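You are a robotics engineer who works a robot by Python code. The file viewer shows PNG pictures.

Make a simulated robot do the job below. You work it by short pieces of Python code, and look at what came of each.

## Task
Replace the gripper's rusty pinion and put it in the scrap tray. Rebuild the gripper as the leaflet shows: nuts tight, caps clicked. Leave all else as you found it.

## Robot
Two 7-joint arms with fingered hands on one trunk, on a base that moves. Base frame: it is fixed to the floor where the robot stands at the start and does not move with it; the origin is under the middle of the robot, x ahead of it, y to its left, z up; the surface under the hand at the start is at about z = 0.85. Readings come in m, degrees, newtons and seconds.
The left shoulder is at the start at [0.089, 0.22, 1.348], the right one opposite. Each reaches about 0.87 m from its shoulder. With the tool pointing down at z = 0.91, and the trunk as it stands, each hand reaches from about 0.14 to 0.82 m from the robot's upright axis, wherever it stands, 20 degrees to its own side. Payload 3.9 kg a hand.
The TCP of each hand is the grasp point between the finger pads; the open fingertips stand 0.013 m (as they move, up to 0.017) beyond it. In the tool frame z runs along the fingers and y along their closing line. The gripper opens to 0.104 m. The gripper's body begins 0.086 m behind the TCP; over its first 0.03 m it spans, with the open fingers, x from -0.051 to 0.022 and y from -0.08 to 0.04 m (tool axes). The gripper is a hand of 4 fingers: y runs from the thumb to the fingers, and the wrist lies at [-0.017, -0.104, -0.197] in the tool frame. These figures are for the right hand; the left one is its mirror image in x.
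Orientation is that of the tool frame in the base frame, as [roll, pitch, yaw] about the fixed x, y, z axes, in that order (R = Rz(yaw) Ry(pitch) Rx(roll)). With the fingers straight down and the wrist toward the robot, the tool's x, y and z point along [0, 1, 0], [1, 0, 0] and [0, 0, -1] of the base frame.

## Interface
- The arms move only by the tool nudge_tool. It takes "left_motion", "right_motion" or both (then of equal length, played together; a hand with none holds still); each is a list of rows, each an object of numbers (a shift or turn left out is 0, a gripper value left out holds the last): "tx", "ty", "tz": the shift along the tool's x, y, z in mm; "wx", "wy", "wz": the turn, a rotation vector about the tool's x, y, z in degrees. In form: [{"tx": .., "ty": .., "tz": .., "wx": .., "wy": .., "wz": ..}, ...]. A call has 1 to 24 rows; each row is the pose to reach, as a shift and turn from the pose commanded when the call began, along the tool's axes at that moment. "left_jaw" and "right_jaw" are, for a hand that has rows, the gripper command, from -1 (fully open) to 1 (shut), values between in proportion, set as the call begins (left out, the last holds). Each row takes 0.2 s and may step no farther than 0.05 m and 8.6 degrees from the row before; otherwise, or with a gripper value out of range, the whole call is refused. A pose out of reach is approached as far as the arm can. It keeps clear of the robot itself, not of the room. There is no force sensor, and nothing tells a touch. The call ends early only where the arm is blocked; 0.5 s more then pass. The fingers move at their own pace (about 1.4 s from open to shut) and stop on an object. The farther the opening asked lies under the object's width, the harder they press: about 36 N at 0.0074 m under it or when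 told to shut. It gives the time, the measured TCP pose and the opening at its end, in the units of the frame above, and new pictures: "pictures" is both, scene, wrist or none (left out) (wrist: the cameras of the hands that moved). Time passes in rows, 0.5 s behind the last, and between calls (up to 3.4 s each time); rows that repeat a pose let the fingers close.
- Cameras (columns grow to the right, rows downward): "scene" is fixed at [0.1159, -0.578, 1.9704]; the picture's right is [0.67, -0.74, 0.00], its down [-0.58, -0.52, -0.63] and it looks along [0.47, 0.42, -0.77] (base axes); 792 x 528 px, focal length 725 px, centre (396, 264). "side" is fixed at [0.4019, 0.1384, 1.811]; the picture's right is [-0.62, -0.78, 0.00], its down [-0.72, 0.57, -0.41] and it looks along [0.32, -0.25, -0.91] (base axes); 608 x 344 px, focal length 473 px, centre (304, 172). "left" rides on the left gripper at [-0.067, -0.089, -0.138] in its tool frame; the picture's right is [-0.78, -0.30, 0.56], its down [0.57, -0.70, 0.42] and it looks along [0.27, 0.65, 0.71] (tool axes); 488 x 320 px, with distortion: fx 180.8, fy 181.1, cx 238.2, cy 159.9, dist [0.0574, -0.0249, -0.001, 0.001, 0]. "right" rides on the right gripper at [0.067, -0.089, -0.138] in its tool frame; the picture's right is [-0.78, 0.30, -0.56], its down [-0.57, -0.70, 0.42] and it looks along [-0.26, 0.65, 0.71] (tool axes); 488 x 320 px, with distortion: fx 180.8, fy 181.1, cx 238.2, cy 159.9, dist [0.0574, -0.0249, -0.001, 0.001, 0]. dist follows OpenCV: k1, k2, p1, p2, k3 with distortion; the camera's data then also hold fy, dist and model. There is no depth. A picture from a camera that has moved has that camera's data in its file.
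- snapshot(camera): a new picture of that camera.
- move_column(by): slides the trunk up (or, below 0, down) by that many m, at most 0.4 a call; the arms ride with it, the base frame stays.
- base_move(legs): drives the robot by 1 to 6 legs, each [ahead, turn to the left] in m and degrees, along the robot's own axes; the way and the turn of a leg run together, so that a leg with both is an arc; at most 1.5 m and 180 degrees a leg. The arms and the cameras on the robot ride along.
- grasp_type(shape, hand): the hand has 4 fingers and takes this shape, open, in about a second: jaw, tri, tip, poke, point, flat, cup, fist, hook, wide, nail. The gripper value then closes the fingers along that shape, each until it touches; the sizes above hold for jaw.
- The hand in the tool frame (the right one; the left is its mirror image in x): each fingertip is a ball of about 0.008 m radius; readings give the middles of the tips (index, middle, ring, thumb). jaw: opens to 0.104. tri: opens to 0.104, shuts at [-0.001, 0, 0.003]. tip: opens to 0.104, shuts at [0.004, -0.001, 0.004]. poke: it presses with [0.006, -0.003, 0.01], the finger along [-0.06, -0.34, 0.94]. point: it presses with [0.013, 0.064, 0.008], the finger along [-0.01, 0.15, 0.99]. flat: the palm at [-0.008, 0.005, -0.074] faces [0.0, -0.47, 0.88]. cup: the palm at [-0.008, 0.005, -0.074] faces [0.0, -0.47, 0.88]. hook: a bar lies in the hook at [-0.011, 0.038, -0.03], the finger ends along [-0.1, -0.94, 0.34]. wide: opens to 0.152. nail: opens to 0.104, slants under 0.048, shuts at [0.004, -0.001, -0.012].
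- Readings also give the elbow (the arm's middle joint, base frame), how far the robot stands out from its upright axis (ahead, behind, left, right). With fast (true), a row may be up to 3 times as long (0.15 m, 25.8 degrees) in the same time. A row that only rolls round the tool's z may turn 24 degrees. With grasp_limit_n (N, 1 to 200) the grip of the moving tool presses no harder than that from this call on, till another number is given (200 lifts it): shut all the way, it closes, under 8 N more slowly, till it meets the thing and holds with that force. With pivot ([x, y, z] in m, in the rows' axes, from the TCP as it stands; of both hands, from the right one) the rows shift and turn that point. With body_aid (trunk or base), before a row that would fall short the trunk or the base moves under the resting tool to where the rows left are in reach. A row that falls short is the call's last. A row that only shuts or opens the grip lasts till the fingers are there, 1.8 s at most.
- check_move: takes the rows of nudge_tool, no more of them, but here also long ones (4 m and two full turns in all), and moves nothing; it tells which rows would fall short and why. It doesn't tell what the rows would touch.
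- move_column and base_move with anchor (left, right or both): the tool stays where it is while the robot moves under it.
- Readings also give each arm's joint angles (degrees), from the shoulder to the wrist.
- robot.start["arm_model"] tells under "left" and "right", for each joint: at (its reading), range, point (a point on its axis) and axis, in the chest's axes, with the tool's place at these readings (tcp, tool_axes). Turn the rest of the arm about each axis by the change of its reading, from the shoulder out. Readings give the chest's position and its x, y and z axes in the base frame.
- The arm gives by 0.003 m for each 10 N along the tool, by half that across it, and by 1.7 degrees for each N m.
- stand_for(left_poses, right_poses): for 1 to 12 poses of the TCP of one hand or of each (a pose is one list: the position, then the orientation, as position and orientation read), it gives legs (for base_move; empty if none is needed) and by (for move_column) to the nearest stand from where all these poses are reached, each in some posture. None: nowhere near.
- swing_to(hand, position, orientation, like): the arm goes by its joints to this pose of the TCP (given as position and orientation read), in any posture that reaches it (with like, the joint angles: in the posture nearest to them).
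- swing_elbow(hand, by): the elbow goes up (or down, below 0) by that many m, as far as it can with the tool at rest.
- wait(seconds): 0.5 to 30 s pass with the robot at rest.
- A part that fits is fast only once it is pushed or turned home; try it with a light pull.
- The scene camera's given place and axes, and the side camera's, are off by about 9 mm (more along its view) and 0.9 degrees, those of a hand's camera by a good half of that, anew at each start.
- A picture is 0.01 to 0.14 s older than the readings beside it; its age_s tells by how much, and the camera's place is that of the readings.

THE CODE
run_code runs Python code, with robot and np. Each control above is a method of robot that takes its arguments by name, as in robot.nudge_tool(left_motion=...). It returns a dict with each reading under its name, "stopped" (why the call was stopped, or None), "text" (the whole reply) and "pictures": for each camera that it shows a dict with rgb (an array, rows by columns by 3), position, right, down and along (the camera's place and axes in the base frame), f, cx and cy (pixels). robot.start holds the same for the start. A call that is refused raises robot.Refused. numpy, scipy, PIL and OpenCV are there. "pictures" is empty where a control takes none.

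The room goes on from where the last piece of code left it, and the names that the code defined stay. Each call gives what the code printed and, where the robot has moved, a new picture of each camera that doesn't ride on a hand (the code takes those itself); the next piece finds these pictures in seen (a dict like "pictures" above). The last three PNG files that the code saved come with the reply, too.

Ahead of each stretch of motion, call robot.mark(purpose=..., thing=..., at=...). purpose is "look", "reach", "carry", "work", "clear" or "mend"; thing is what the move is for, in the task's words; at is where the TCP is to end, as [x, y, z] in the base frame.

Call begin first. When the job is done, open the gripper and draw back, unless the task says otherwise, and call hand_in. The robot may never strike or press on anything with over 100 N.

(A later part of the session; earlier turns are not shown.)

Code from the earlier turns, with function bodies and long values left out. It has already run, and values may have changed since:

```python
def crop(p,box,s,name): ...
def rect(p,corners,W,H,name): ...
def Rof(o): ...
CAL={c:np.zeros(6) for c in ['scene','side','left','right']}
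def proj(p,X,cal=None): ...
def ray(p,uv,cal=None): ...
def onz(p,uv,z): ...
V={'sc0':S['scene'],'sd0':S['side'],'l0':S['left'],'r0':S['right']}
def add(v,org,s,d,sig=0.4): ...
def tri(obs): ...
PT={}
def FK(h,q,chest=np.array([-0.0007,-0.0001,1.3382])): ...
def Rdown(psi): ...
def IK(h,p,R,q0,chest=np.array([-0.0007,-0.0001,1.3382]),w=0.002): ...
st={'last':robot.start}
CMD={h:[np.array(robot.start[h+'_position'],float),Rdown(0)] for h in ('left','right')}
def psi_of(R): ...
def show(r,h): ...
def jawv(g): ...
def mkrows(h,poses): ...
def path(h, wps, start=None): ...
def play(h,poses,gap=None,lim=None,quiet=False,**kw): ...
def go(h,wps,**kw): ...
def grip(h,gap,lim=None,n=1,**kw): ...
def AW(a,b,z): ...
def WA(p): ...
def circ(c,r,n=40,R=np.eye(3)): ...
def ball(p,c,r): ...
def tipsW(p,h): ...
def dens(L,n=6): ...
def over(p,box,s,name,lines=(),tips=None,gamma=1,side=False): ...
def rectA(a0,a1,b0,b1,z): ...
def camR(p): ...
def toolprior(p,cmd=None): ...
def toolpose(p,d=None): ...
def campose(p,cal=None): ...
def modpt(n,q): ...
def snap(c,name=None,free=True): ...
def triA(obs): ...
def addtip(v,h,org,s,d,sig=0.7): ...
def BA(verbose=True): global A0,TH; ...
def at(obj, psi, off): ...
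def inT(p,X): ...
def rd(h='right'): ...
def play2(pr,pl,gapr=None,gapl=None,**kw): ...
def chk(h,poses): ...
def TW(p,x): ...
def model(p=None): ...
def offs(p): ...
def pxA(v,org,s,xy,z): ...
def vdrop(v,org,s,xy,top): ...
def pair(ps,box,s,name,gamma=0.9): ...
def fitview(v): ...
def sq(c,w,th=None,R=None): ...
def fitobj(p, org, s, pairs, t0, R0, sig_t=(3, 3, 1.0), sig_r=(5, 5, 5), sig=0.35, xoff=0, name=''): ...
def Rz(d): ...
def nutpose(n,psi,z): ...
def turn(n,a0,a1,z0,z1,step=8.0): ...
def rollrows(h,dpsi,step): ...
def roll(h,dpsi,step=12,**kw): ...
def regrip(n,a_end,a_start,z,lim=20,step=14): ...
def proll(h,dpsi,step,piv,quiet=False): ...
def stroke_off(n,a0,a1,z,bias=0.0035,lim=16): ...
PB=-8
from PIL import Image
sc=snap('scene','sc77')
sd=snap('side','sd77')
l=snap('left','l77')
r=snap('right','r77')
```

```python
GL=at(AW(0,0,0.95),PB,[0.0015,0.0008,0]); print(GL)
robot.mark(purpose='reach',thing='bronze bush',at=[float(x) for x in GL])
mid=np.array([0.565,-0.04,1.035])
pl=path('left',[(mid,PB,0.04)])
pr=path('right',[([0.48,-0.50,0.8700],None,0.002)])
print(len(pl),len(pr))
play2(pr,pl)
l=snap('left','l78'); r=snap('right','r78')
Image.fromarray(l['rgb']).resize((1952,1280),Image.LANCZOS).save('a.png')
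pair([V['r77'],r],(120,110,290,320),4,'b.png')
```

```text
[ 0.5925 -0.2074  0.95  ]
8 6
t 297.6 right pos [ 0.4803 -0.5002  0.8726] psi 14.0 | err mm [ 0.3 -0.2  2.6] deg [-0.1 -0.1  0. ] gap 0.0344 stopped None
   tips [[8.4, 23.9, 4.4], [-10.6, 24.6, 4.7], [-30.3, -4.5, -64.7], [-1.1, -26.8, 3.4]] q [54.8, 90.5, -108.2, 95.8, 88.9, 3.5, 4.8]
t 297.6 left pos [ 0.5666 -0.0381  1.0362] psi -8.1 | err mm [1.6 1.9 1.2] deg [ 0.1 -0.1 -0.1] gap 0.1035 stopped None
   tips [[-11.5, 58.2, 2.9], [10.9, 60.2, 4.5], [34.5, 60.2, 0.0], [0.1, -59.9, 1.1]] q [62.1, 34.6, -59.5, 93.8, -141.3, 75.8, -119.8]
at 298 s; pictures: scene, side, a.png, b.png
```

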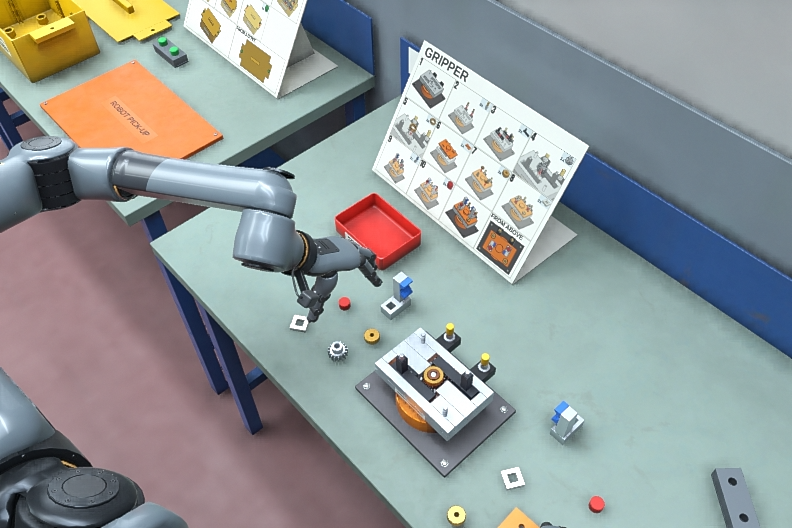

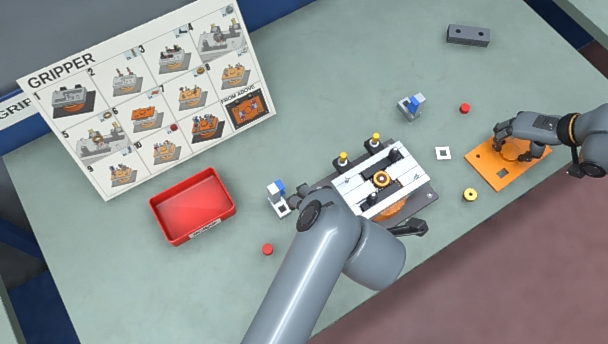

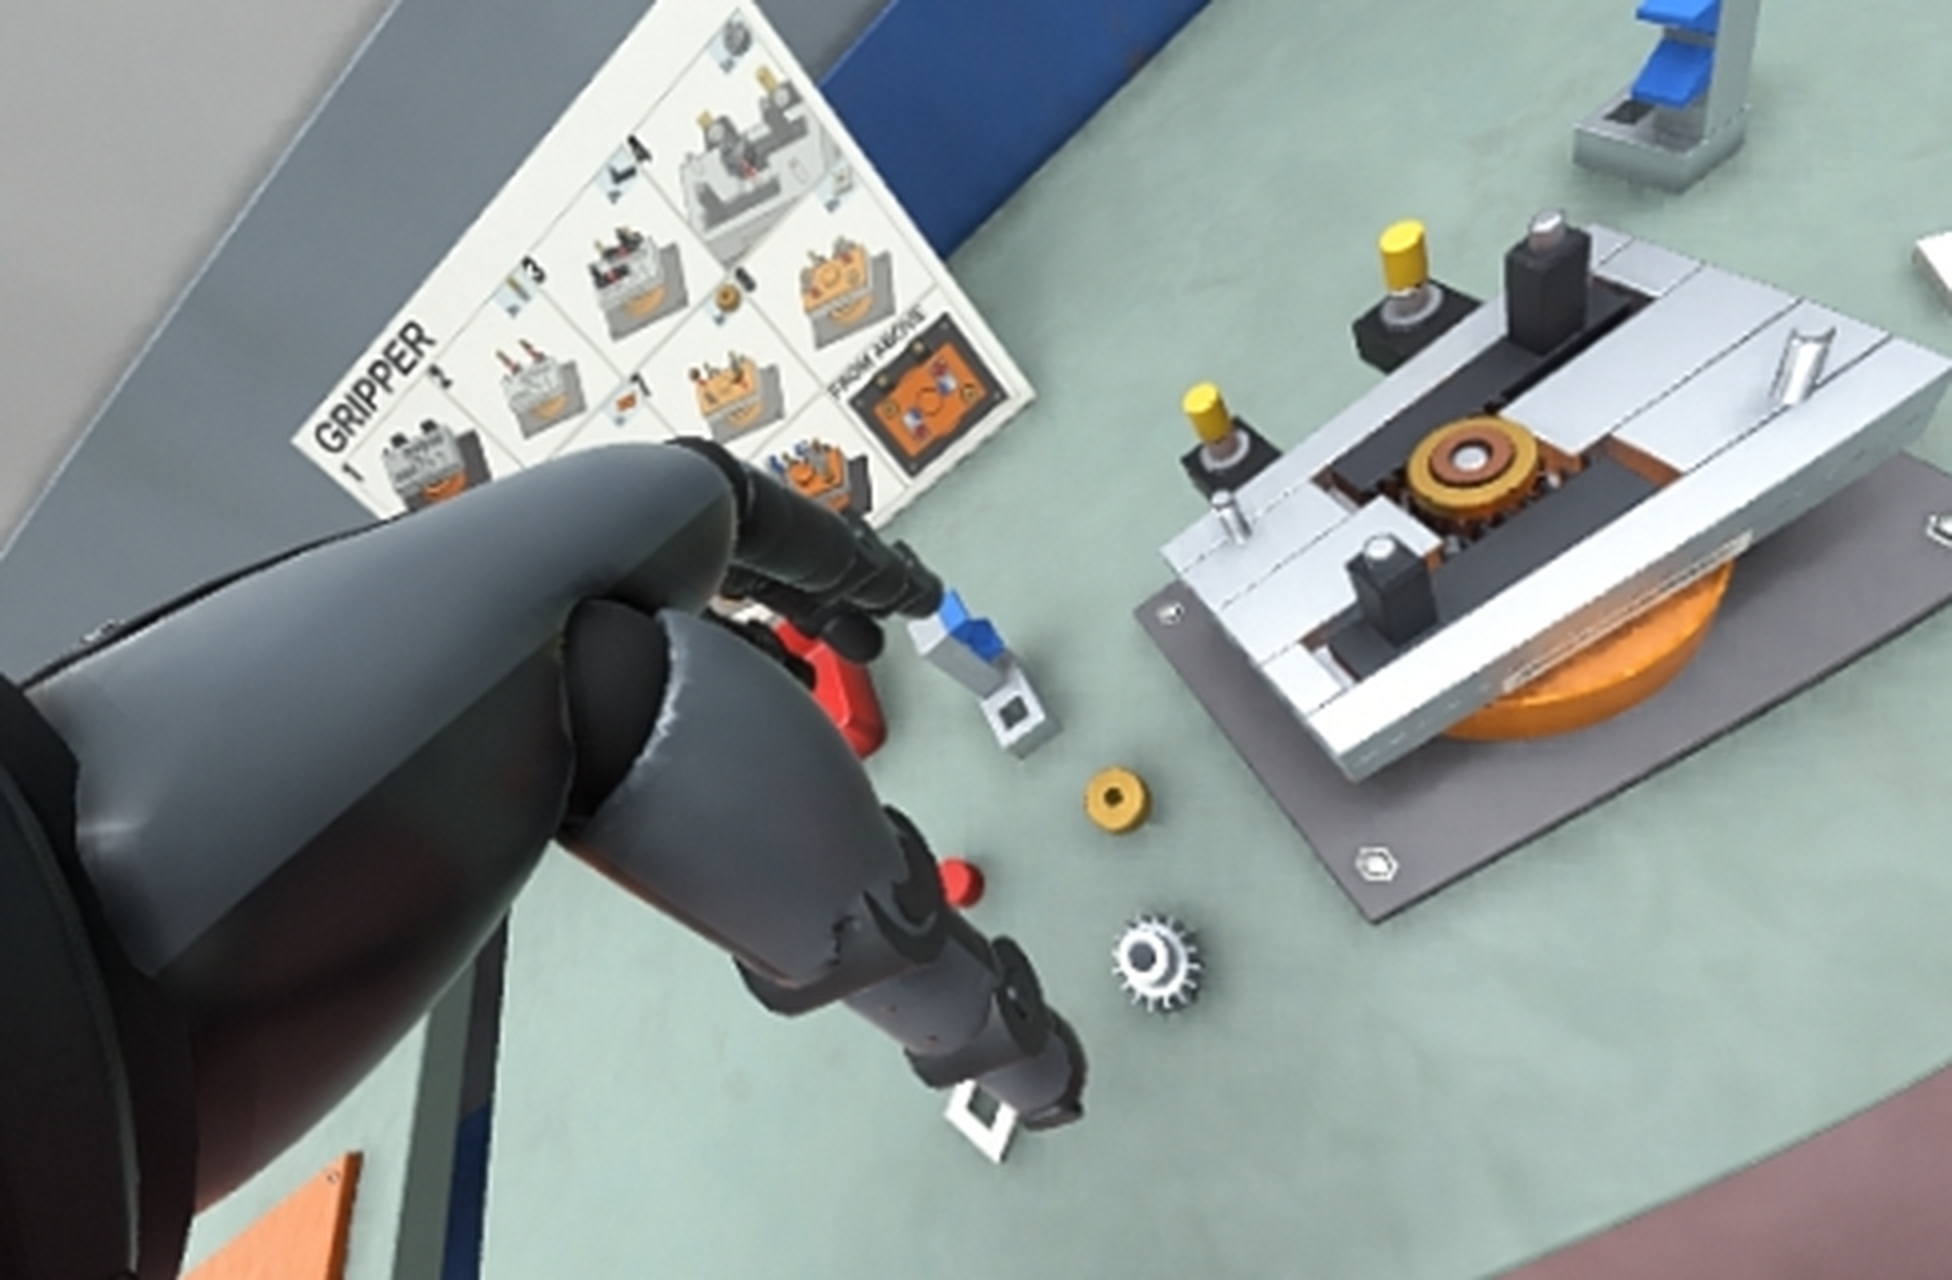

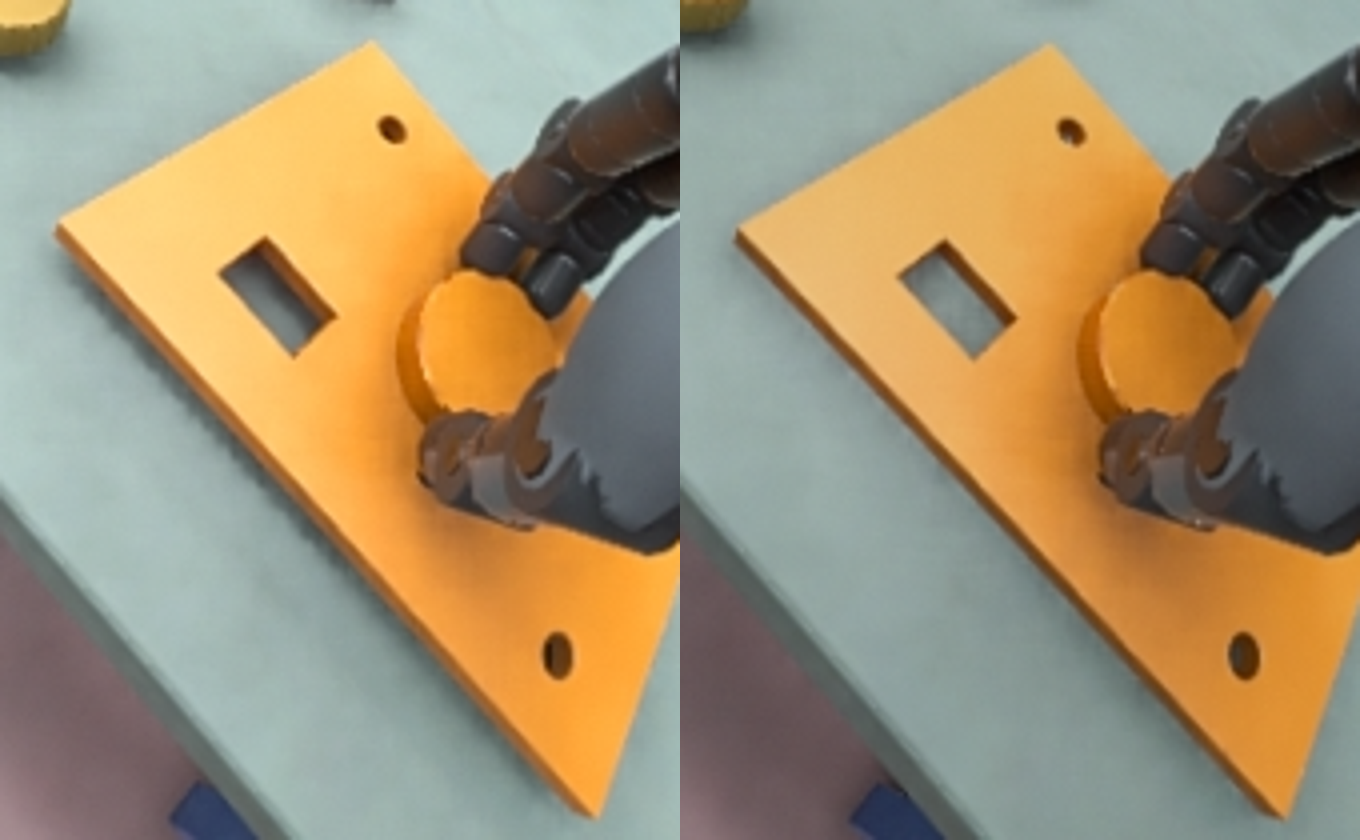

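```python
l=V['l78']
names=['bFL','bNL','bNR','tNL','tFL','tNR','nutL','nutR','pinL','pinR','sL','sR','lfBR','lfTL']
for n in names: print(n,np.round(proj(l,PT[n]),1), np.round(WA(PT[n])*1000,1))
box=(275,40,488,240)
L=[circ(PT[n],0.004) for n in ['nutL','nutR']]+[circ(PT[n],0.006) for n in ['sL','sR']]+[circ(PT[n],0.0035) for n in ['pinL','pinR']]+model()[1:]
over(l,box,7,'a.png',L)
crop(l,(325,85,415,160),16,'b.png')
crop(l,(265,215,315,265),20,'c.png')
```

```text
bFL [284. 153.] [ 89.  109.1 857.6]
bNL [342.9 230.3] [-79.  109.1 857.6]
bNR [511.3 133. ] [ -79.  -109.1  857.6]
tNL [344.6 216.1] [-65.1  95.  859.5]
tFL [293.1 152.9] [ 75.1  95.  859.5]
tNR [488.6 132.4] [-65.1 -95.  859.5]
nutL [305.4 124.8] [ 34.2  60.  957.9]
nutR [453.7  82.5] [-34.2 -60.  957.9]
pinL [344.2 137.8] [-27.5  46.4 977.7]
pinR [385.8  56.8] [ 26.4 -44.9 978.2]
sL [300.7  99.7] [ 76.7  39.9 959.7]
sR [350.7  59.4] [ 76.7 -39.9 959.7]
lfBR [259.4  98.4] [287.1  74.8 854.2]
lfTL [ 73.6 109.8] [ 447.7  490.9 1116.1]
at 298 s; pictures: a.png, b.png, c.png
```

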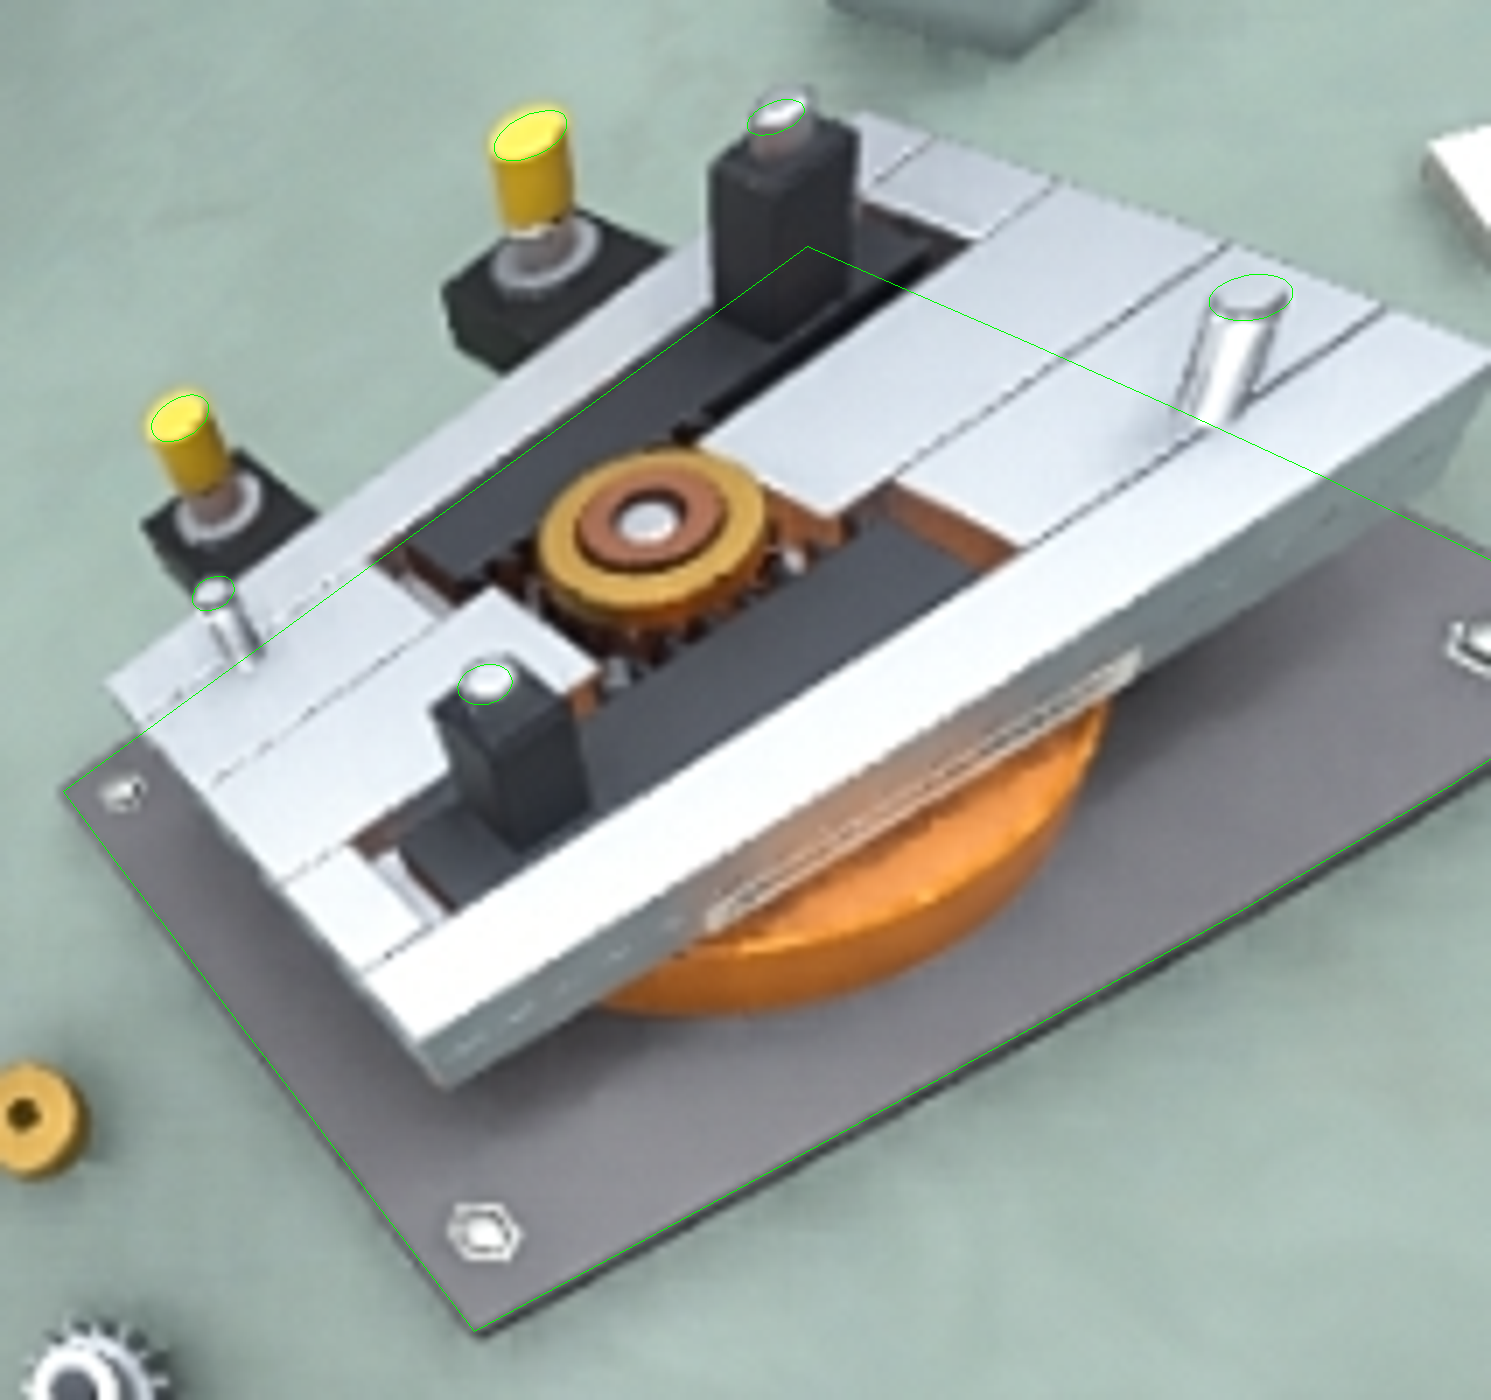

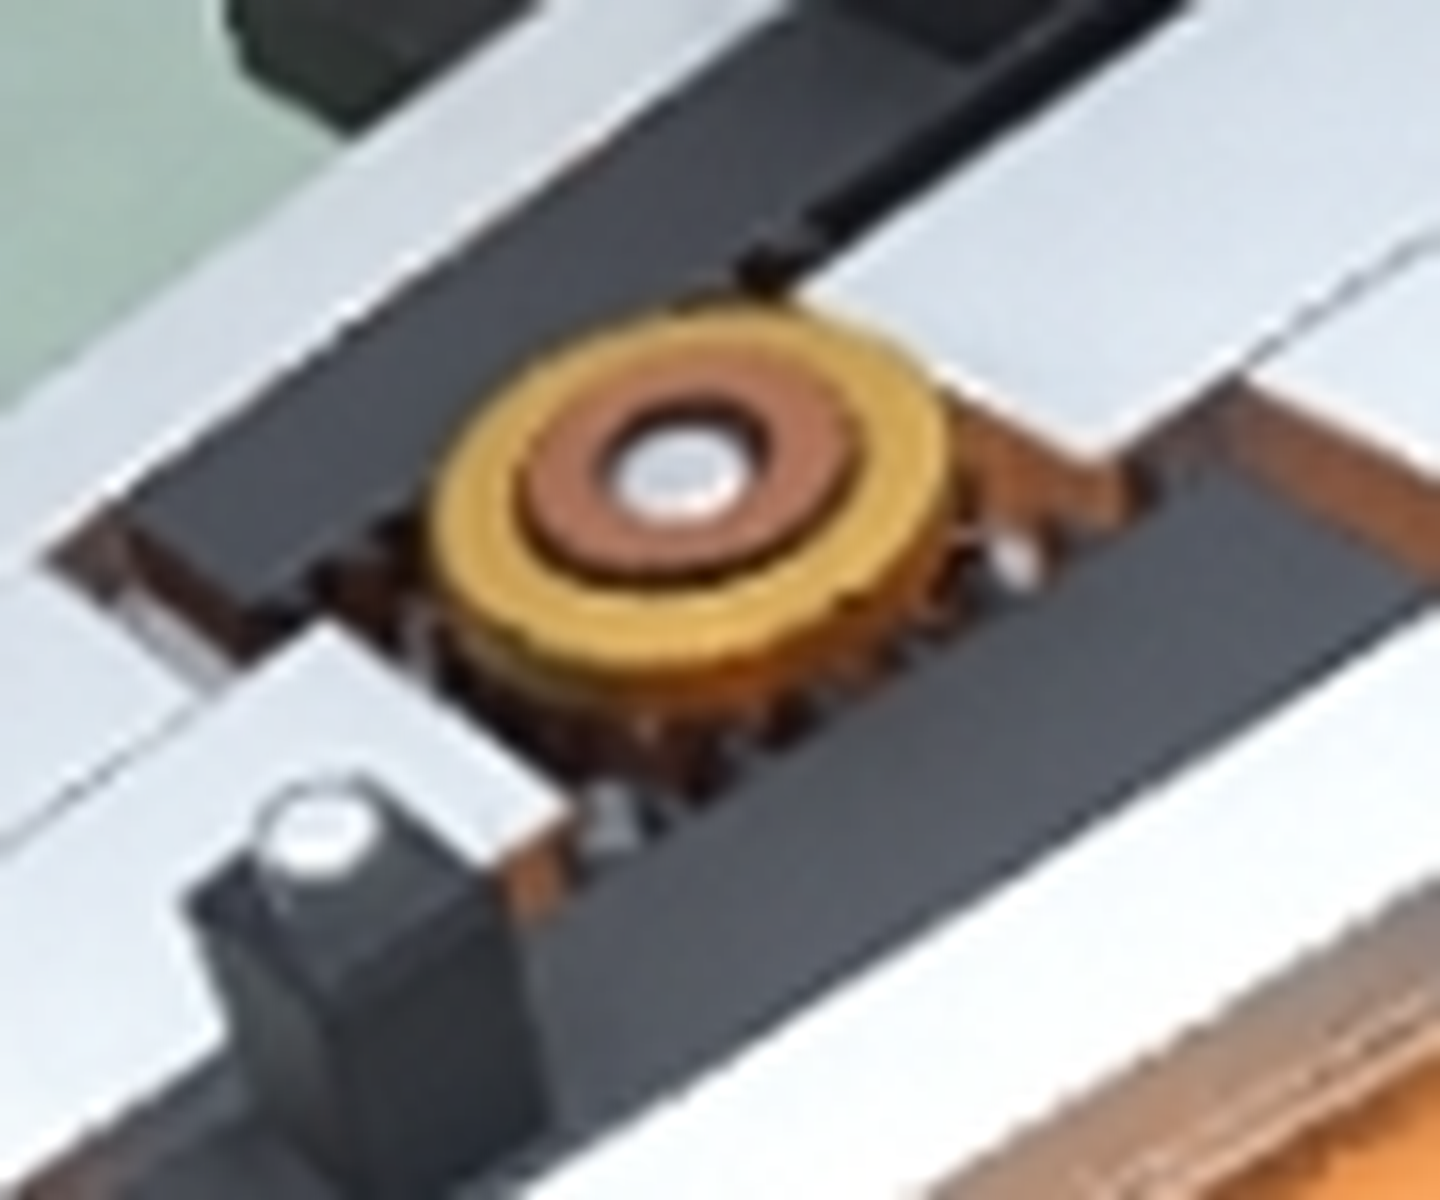

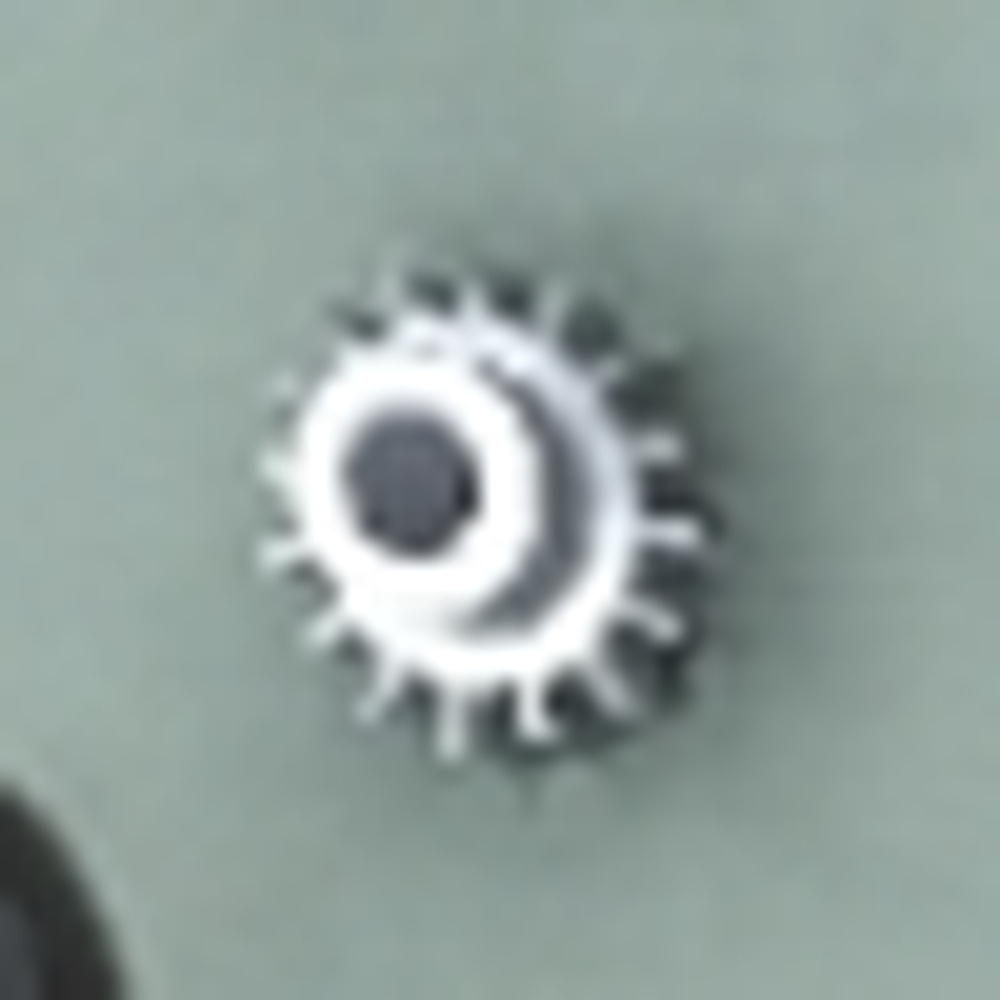

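```python
add('l78',(275,40),7,dict(bFL=(62,792),bNL=(478,1332),tNL=(485,1233),tFL=(122,793),nutL=(212,594),nutR=(1250,298),sL=(178,416),sR=(529,131)))
add('l78',(0,0),4,dict(lfBR=(1036,396),lfTL=(291,440)),0.5)
import time; t0=time.time(); BA(); print(time.time()-t0)
o=(275,40)
for nm,xy in dict(FL=(103,683),NL=(418,1046),FR=(860,115)).items():
    print(nm,[pxA('l78',o,7,xy,z).tolist() for z in (0.934,0.936,0.938)])
o=(325,85)
for nm,xy in dict(shaft=(683,472),hub=(687,458),bush=(688,487)).items():
    print(nm,vdrop('l78',o,16,xy,AW(0,0,0)), [pxA('l78',o,16,xy,z).tolist() for z in (0.942,0.946)])
print('pinL',pxA('l78',(275,40),7,(487,683),0.978),'pinR',pxA('l78',(275,40),7,(781,110),0.978))
```

```text
rms 0.61 TH -5.94
scene [-6.7 -1.5 11. ] [-0.3  -0.47  0.7 ] sd [3.1 2.6 2.5]
side [-3.   3.3  6.3] [-0.37  0.03  0.17] sd [2.5 2.7 2.1]
left [1.7 0.4 2.7] [-0.03  0.11  0.01] sd [0.8 0.8 0.8]
right [-3.3 -1.7 -4.5] [-0.31 -0.23  0.55] sd [0.4 0.4 0.6]
l0 [-0.1  0.   0.1]; r0 [-0.  -1.2  0.4]; r1 [ 0.  -0.4  0.1]; r2 [-0.   0.2  0.4]; r3 [-0.4 -0.  -0.3]; r9 [-0.4 -0.1 -0.1]; r8 [-0.1  0.1 -0.2]; r10 [ 0.  -0.2  0.1]; r15 [ 0.2 -0.  -0. ]; r22 [0.  0.5 0.1]; r18 [ 0.2  0.2 -0.1]; r28 [0.5 0.2 0. ]; r43 [-0.1  0.   0. ]; r66 [ 0.1  0.2 -0.4]; r71 [-0.1  0.1  0.2]; r65 [-0. -0. -0.]; l78 [ 0.1 -0.1 -0.1]; 
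x0=593.4±0.2 y0=-206.1±0.2 th=-103.7±2.0 ba=84.0±0.2 bb=109.1±0.3 bz=857.6±0.8 ta=70.1±0.2 tb=95.1±0.2 tz=859.5±0.8 ca=51.9±0.2 cb=85.1±0.2 cz=941.2±0.6 na=34.2±0.1 nb=60.1±0.2 nz=957.8±0.6 ka=27.6±0.2 kbL=45.6±0.3 kbR=45.5±0.4 kz=984.4±0.7 ja0=-8.6±0.3 ja1=12.5±0.2 jo=10.0±0.4 ji=-7.5±0.4 jp=-19.0±0.4 jz=1028.9±0.6 sa=76.7±0.3 sb=39.9±0.2 sz=959.7±0.6 bo=4.9±0.2
{'boss': [592.7, -205.8, 951.0], 'capRt': [621.7, -512.0, 861.4], 'lfBL': [941.0, 255.5, 854.6], 'lfBR': [887.2, -161.6, 853.4], 'lfTL': [1089.8, 235.9, 1115.9], 'lfTR': [1035.6, -180.7, 1115.5], 'nutLt': [618.4, -43.0, 866.3], 'pin': [557.0, -16.4, 876.1], 'pinL': [570.9, -157.1, 977.8], 'pinR': [615.0, -253.5, 978.2]}
bad [('r0', 'cNR', 1.1), ('r1', 'cNR', 1.6), ('r2', 'capR', 1.1), ('r9', 'capRt', 1.2), ('r22', 'cFL', 0.9), ('r28', 'boss', 0.8)]
6.081435680389404
FL [[51.6, 85.2, 934.0], [50.0, 85.3, 936.0], [48.4, 85.4, 938.0]]
NL [[-52.4, 85.3, 934.0], [-53.1, 85.4, 936.0], [-53.8, 85.6, 938.0]]
FR [[51.0, -83.7, 934.0], [49.4, -82.2, 936.0], [47.9, -80.6, 938.0]]
shaft [ 0.5933 -0.2063  0.9434] [[0.7, -0.8, 942.0], [-1.7, 1.0, 946.0]]
hub [ 0.5931 -0.2065  0.945 ] [[1.5, -1.7, 942.0], [-0.9, 0.0, 946.0]]
bush [ 0.5932 -0.2064  0.9414] [[-0.6, -0.1, 942.0], [-3.0, 1.7, 946.0]]
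pinL [-27.7  46.1 978. ] pinR [ 26.8 -46.3 978. ]
at 298 s; pictures: none, as the robot has not moved
```

```python
print('offs',offs(V['l78'])*1000)
LO=np.array([0.0010,0.0014,0.0004])   # true - commanded, first guess
BOFF=np.array([-0.0053,-0.001,0])
GB=at(AW(0,0,0.9355),PB,BOFF)-LO
robot.mark(purpose='reach',thing='bronze bush',at=[float(x) for x in GB])
r=robot.grasp_type(shape='nail',hand='left'); st['last']=r
pl=path('left',[(GB+[0,0.05,0.078],PB,0.035),(GB+[0,0.012,0.062],PB,0.022),(GB+[0,0,0.042],PB,0.013),(GB+[0,0,0.022],PB,0.008)])
pr=path('right',[([0.48,-0.50,0.8716],None,0.002)])
print(len(pl))
play2(pr,pl,gapl=0.043)
l=snap('left','l79')
Image.fromarray(l['rgb']).resize((1952,1280),Image.LANCZOS).save('a.png')
box=(195,135,315,235)
L=[circ(AW(0,0,0.9414),0.016),circ(AW(0,0,0.945),0.0097),circ(AW(0,0,0.9434),0.004)]+[circ(PT[n],0.004) for n in ['nutL','nutR']]
over(l,box,8,'b.png',L,tips='left',side=True,gamma=0.8)
```

```text
offs [0.6344 0.9464 0.8988]
11
t 301.4 right pos [ 0.4803 -0.5004  0.8729] psi 14.0 | err mm [ 0.3 -0.4  1.3] deg [ 0.  -0.1  0. ] gap 0.034 stopped None
   tips [[8.5, 25.1, 4.5], [-10.6, 24.6, 4.7], [-30.1, -3.8, -64.1], [-0.2, -27.3, 3.0]] q [54.7, 90.4, -108.0, 95.7, 89.6, 3.5, 4.2]
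t 301.4 left pos [ 0.5947 -0.2015  0.9577] psi -8.1 | err mm [0.5 0.9 0.6] deg [ 0.1 -0.1 -0.1] gap 0.0423 stopped None
   tips [[-10.5, 27.4, -11.8], [11.6, -3.0, -46.7], [30.1, -7.2, -53.8], [-0.4, -30.4, -13.7]] q [74.7, -0.5, -72.0, 46.4, -141.0, 60.4, -116.4]
at 301 s; pictures: scene, side, a.png, b.png
```

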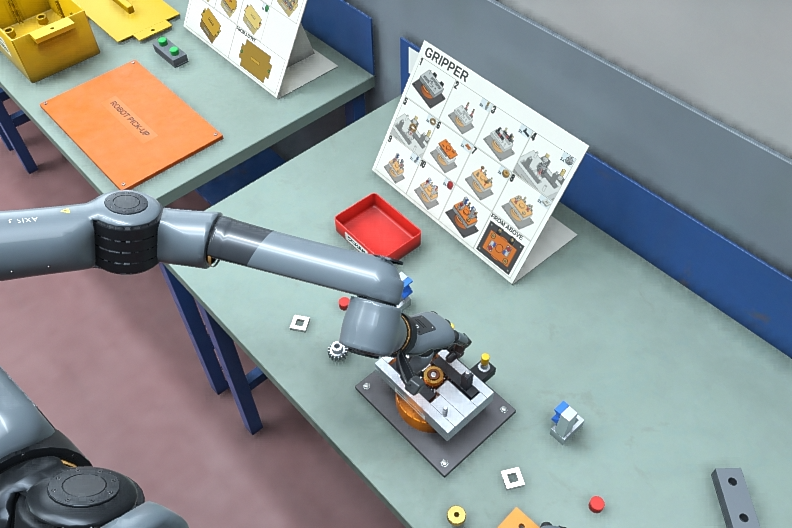

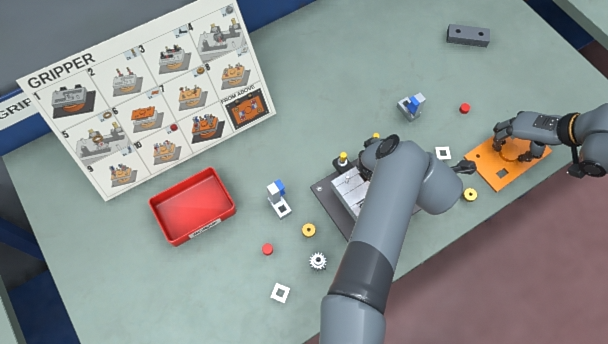

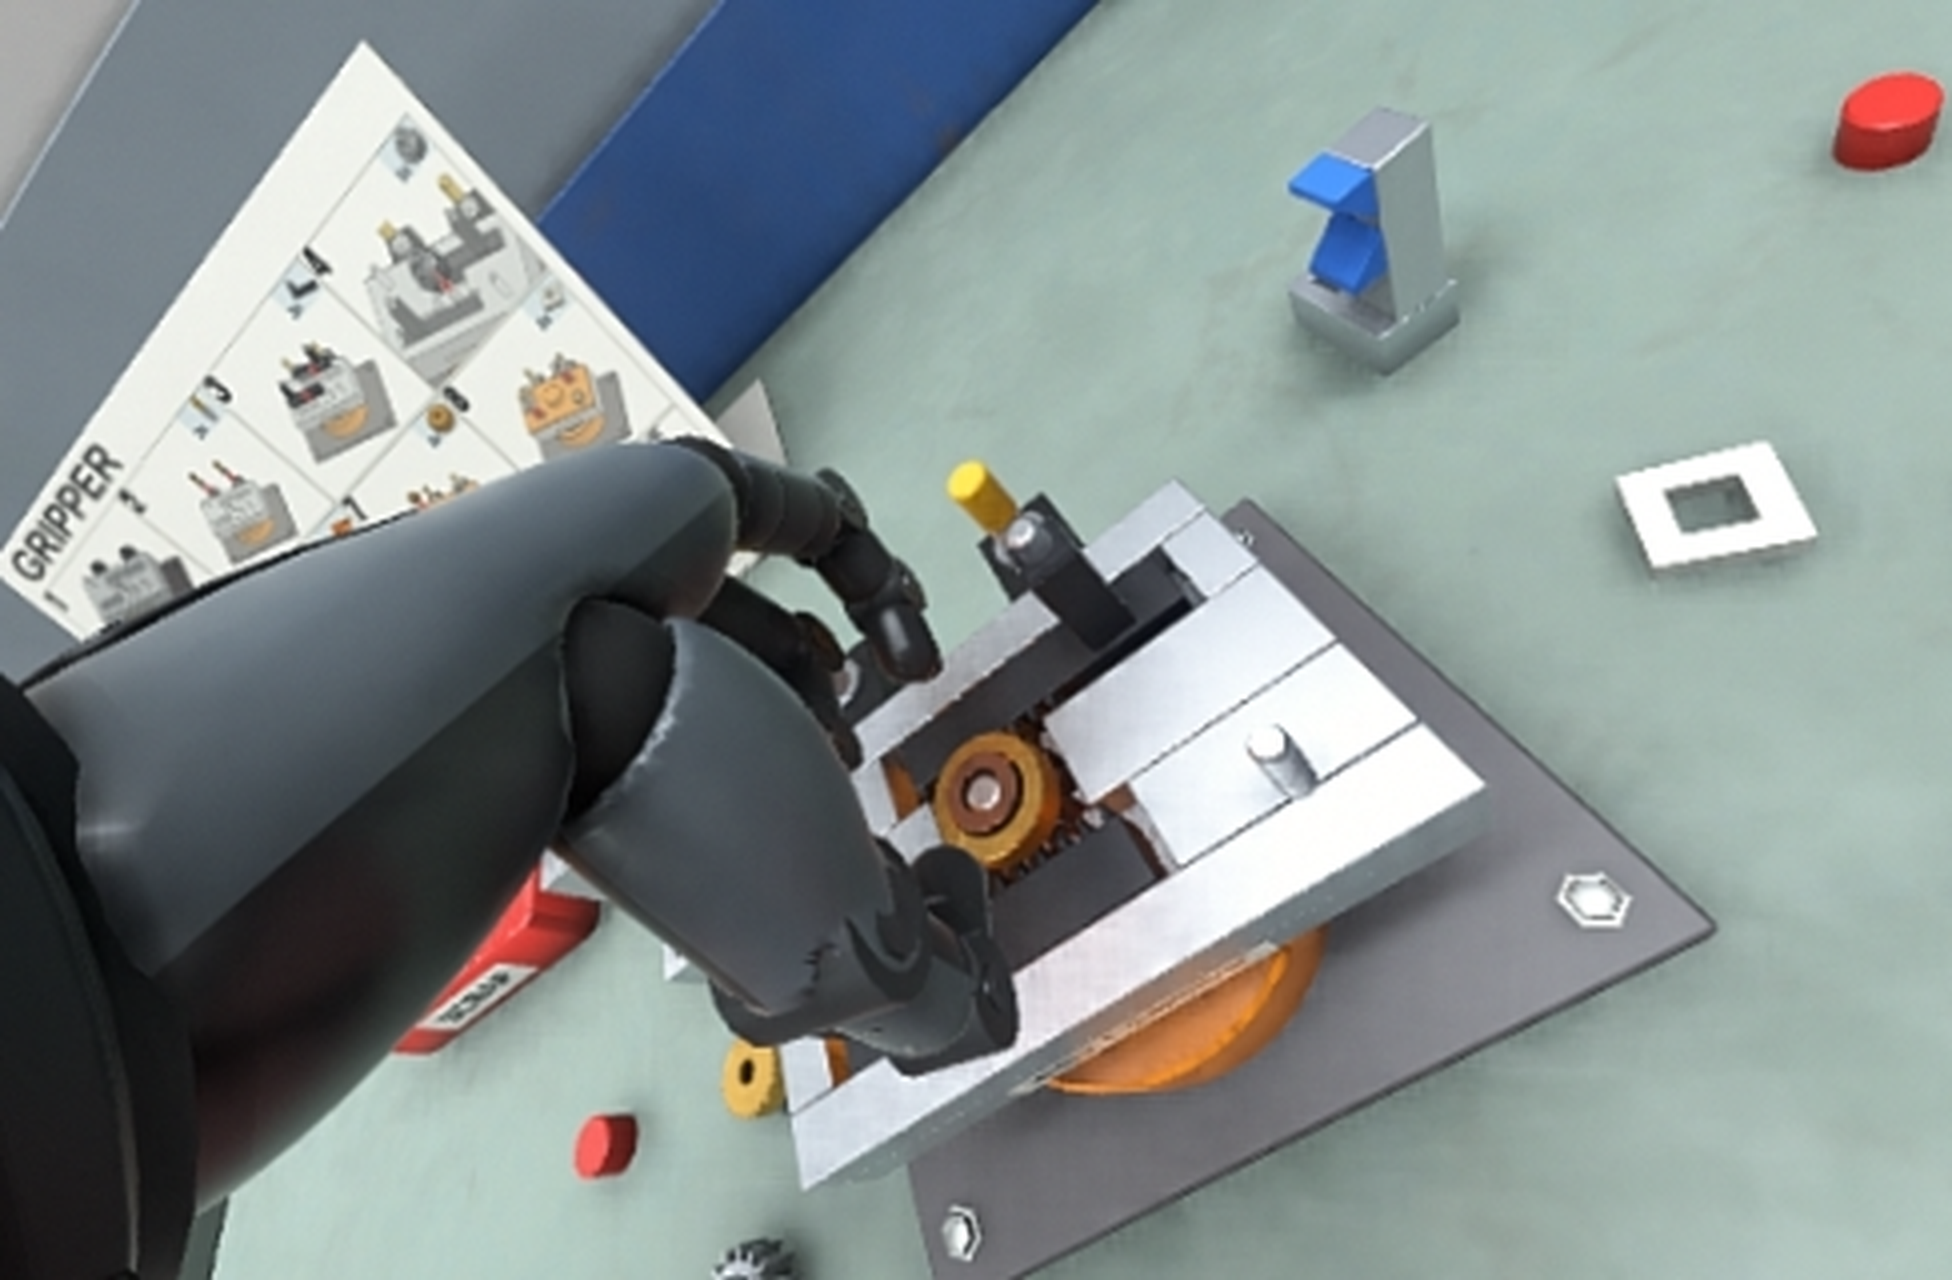

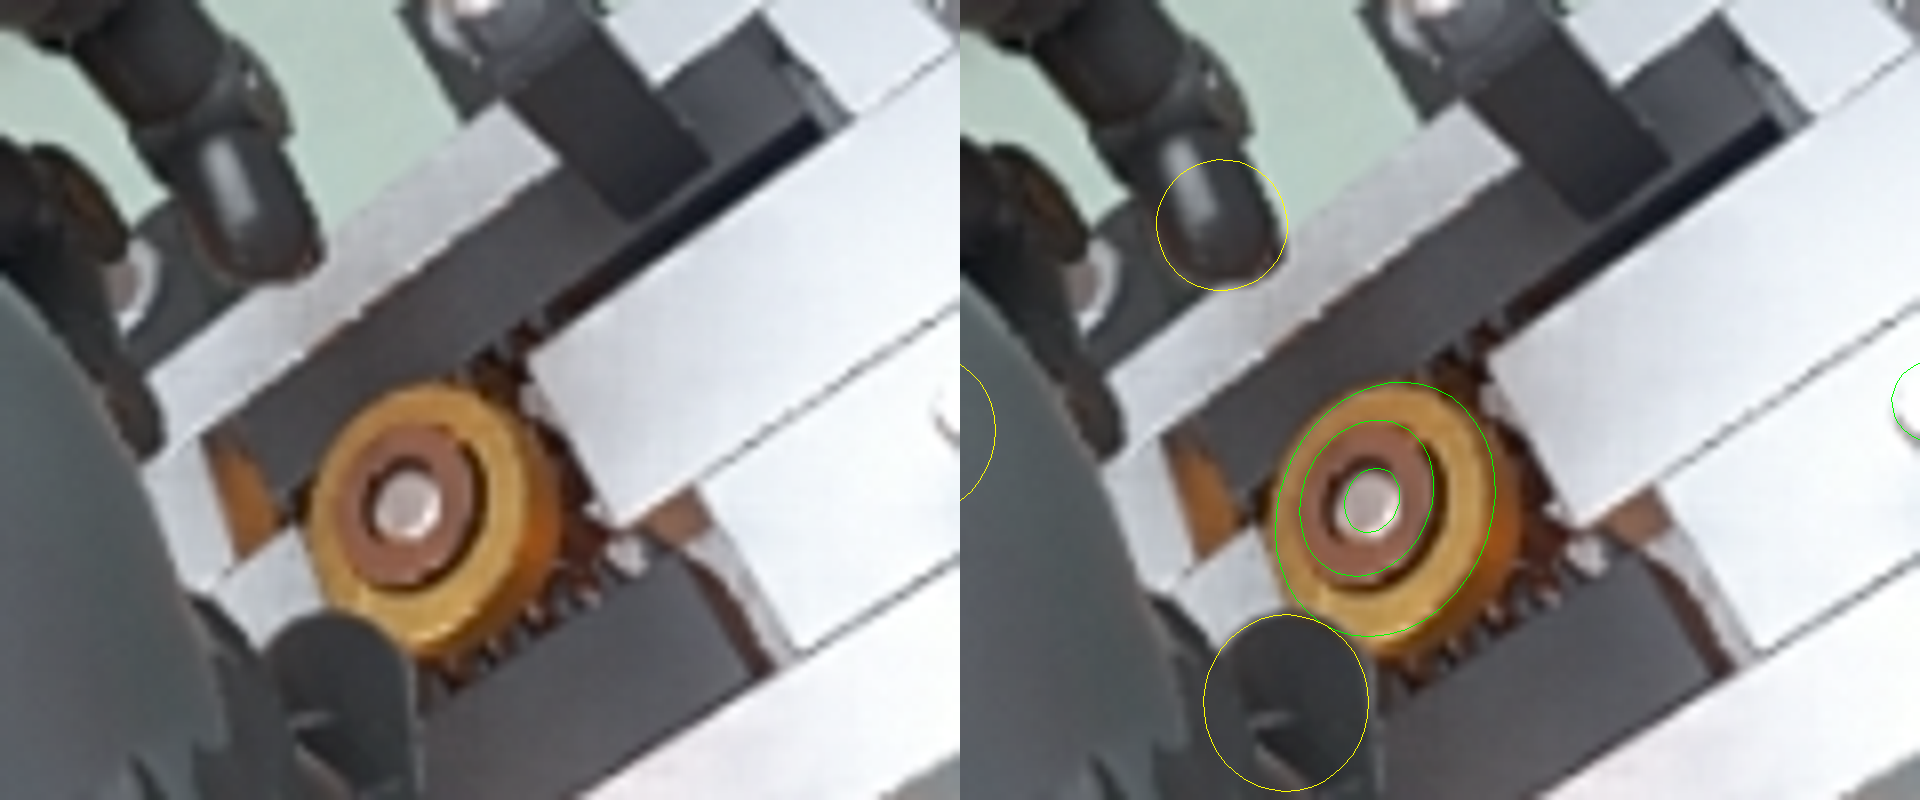

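```python
add('l79',(0,0),4,dict(bNR=(1716,927),tNR=(1594,899),tNL=(960,1233),bFR=(1245,498),nutR=(1268,745),sR=(968,482),lfTR=(362,41)),0.5)
addtip('l79','left',(195,135),8,{0:(258,221),3:(330,700)},0.9)
BA(False); print(CAL['left'][:3]*1000,np.degrees(CAL['left'][3:]),V['l79']['d']*1000)
l=V['l79']; print('offs',offs(l)*1000)
o=(195,135)
print('shaft',pxA('l79',o,8,(407,503),0.9434),triA([('l79',o,8,(407,503)),('l78',(325,85),16,(683,472))]))
print('hub',triA([('l79',o,8,(404,503)),('l78',(325,85),16,(687,458))]))
print('bush',triA([('l79',o,8,(418,514)),('l78',(325,85),16,(688,487))]))
print('pinR',pxA('l79',(0,0),4,(1019,535),0.978))
print('hous NR',triA([('l79',(0,0),4,(1174,479)),('l78',(275,40),7,(860,115))]),triA([('l79',(0,0),4,(805,1189)),('l78',(275,40),7,(418,1046))]))
print('inT',inT(l,AW(0,0,0.9414)))
box=(215,165,290,230)
L=[circ(AW(0,0,0.9414),0.0168),circ(AW(0,0,0.9334),0.0168),circ(AW(0,0,0.945),0.0097),circ(AW(0,0,0.9434),0.004)]
over(l,box,13,'b.png',L,side=True,gamma=0.65)
```

```text
[1.8555 0.6722 3.0871] [0.0045 0.1381 0.0089] [ 0.4002 -0.5385 -0.1431 -0.1142  0.226  -0.2654]
offs [0.4387 0.4005 0.052 ]
shaft [  0.3  -0.  943.4] [ -0.   -0.1 943.5]
hub [ -0.4  -0.3 945.1]
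bush [ -0.7  -0.1 941.7]
pinR [ 27.1 -46.2 978. ]
hous NR [ 51.6 -84.2 933.4] [-51.6  85.2 932.6]
inT [-4.2 -0.6 15.7]
at 301 s; pictures: b.png
```

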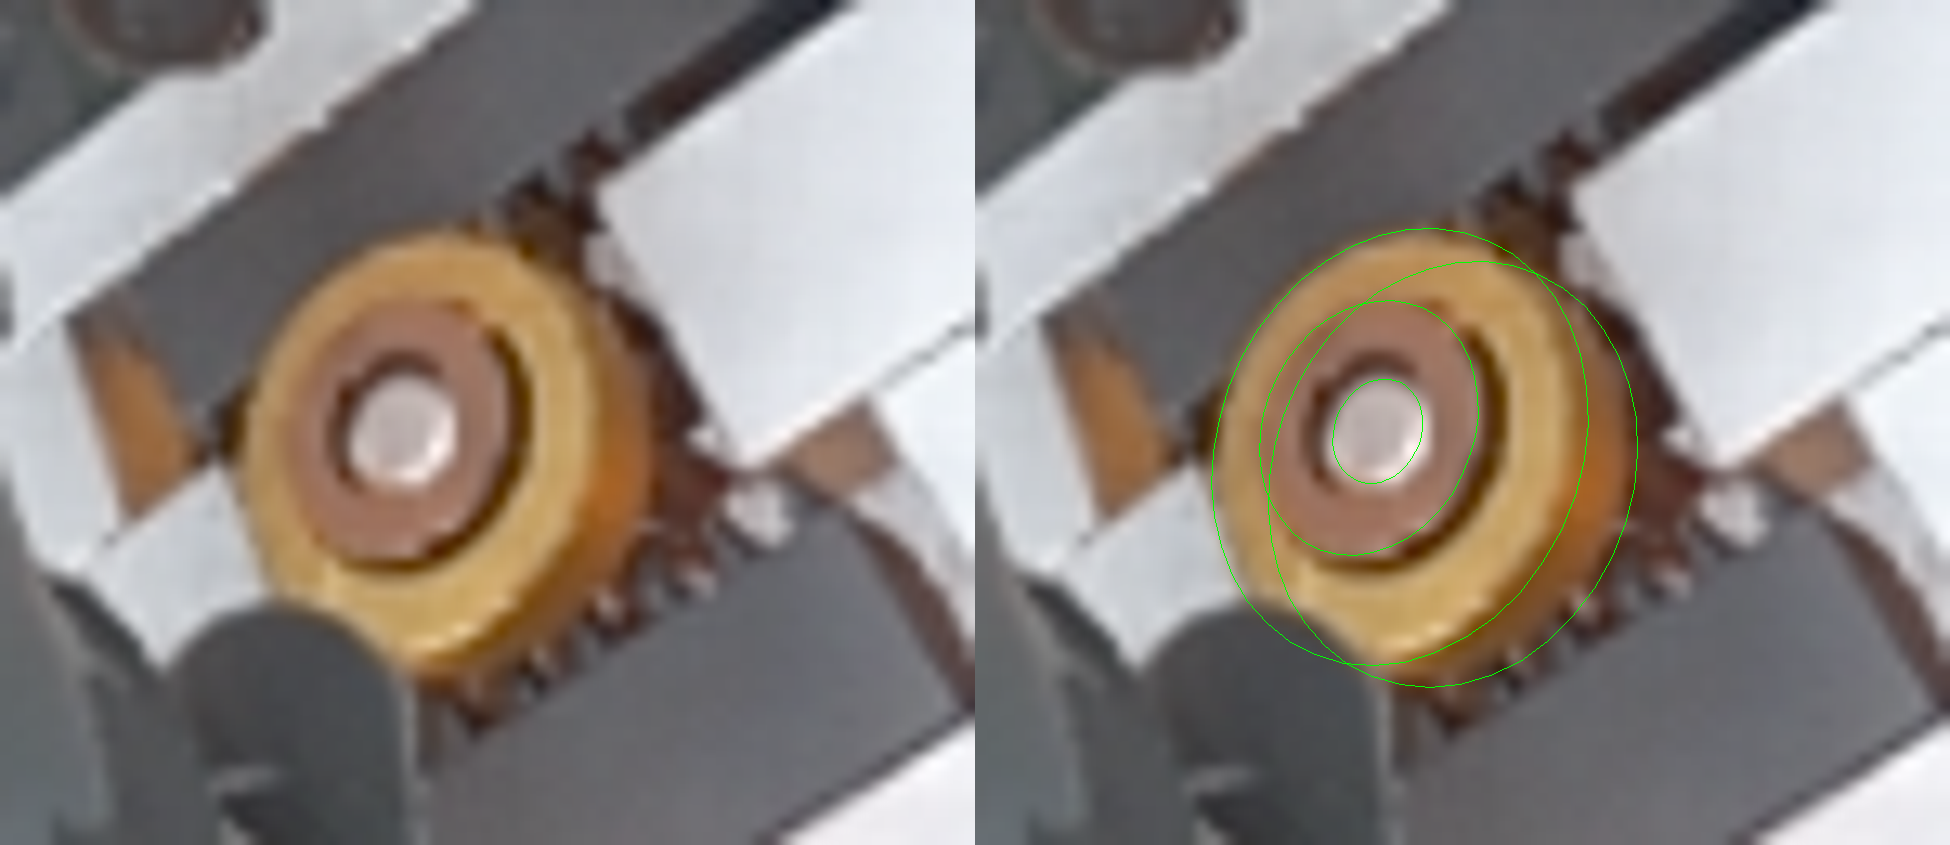

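```python
LO=np.array([0.0005,0.0006,0.0003])
BOFF=np.array([-0.0054,-0.0012,0])
GB=at(AW(-0.0003,0,0.9348),PB,BOFF)-LO
print(GB-CMD['left'][0])
go('left',[(GB+[0,0,0.006],PB,0.006),(GB,PB,0.003)])
l=snap('left','l80')
grip('left',0,lim=5)
l=snap('left','l81')
pair([V['l80'],l],(195,135,295,225),9,'a.png',0.7)
```

```text
[ 0.0004  0.0009 -0.0226]
t 302.8 left pos [ 0.5955 -0.2014  0.9343] psi -8.1 | err mm [ 1.   0.1 -0.2] deg [ 0.1 -0.1 -0.1] gap 0.0423 stopped None
   tips [[-10.5, 27.4, -11.8], [11.6, -3.0, -46.7], [30.1, -7.2, -53.8], [-0.4, -30.4, -13.7]] q [75.3, -2.6, -76.8, 41.9, -138.2, 56.3, -115.1]
t 304.1 left pos [ 0.5954 -0.2015  0.9333] psi -8.1 | err mm [ 0.9 -0.  -1.2] deg [ 0.1 -0.1 -0.1] gap 0.0256 stopped None
   tips [[-9.2, 19.5, -12.0], [10.9, -2.7, -48.4], [30.7, -7.4, -55.3], [-0.7, -23.4, -13.5]] q [75.3, -2.5, -76.7, 42.0, -138.2, 56.4, -115.1]
at 304 s; pictures: scene, side, a.png
```

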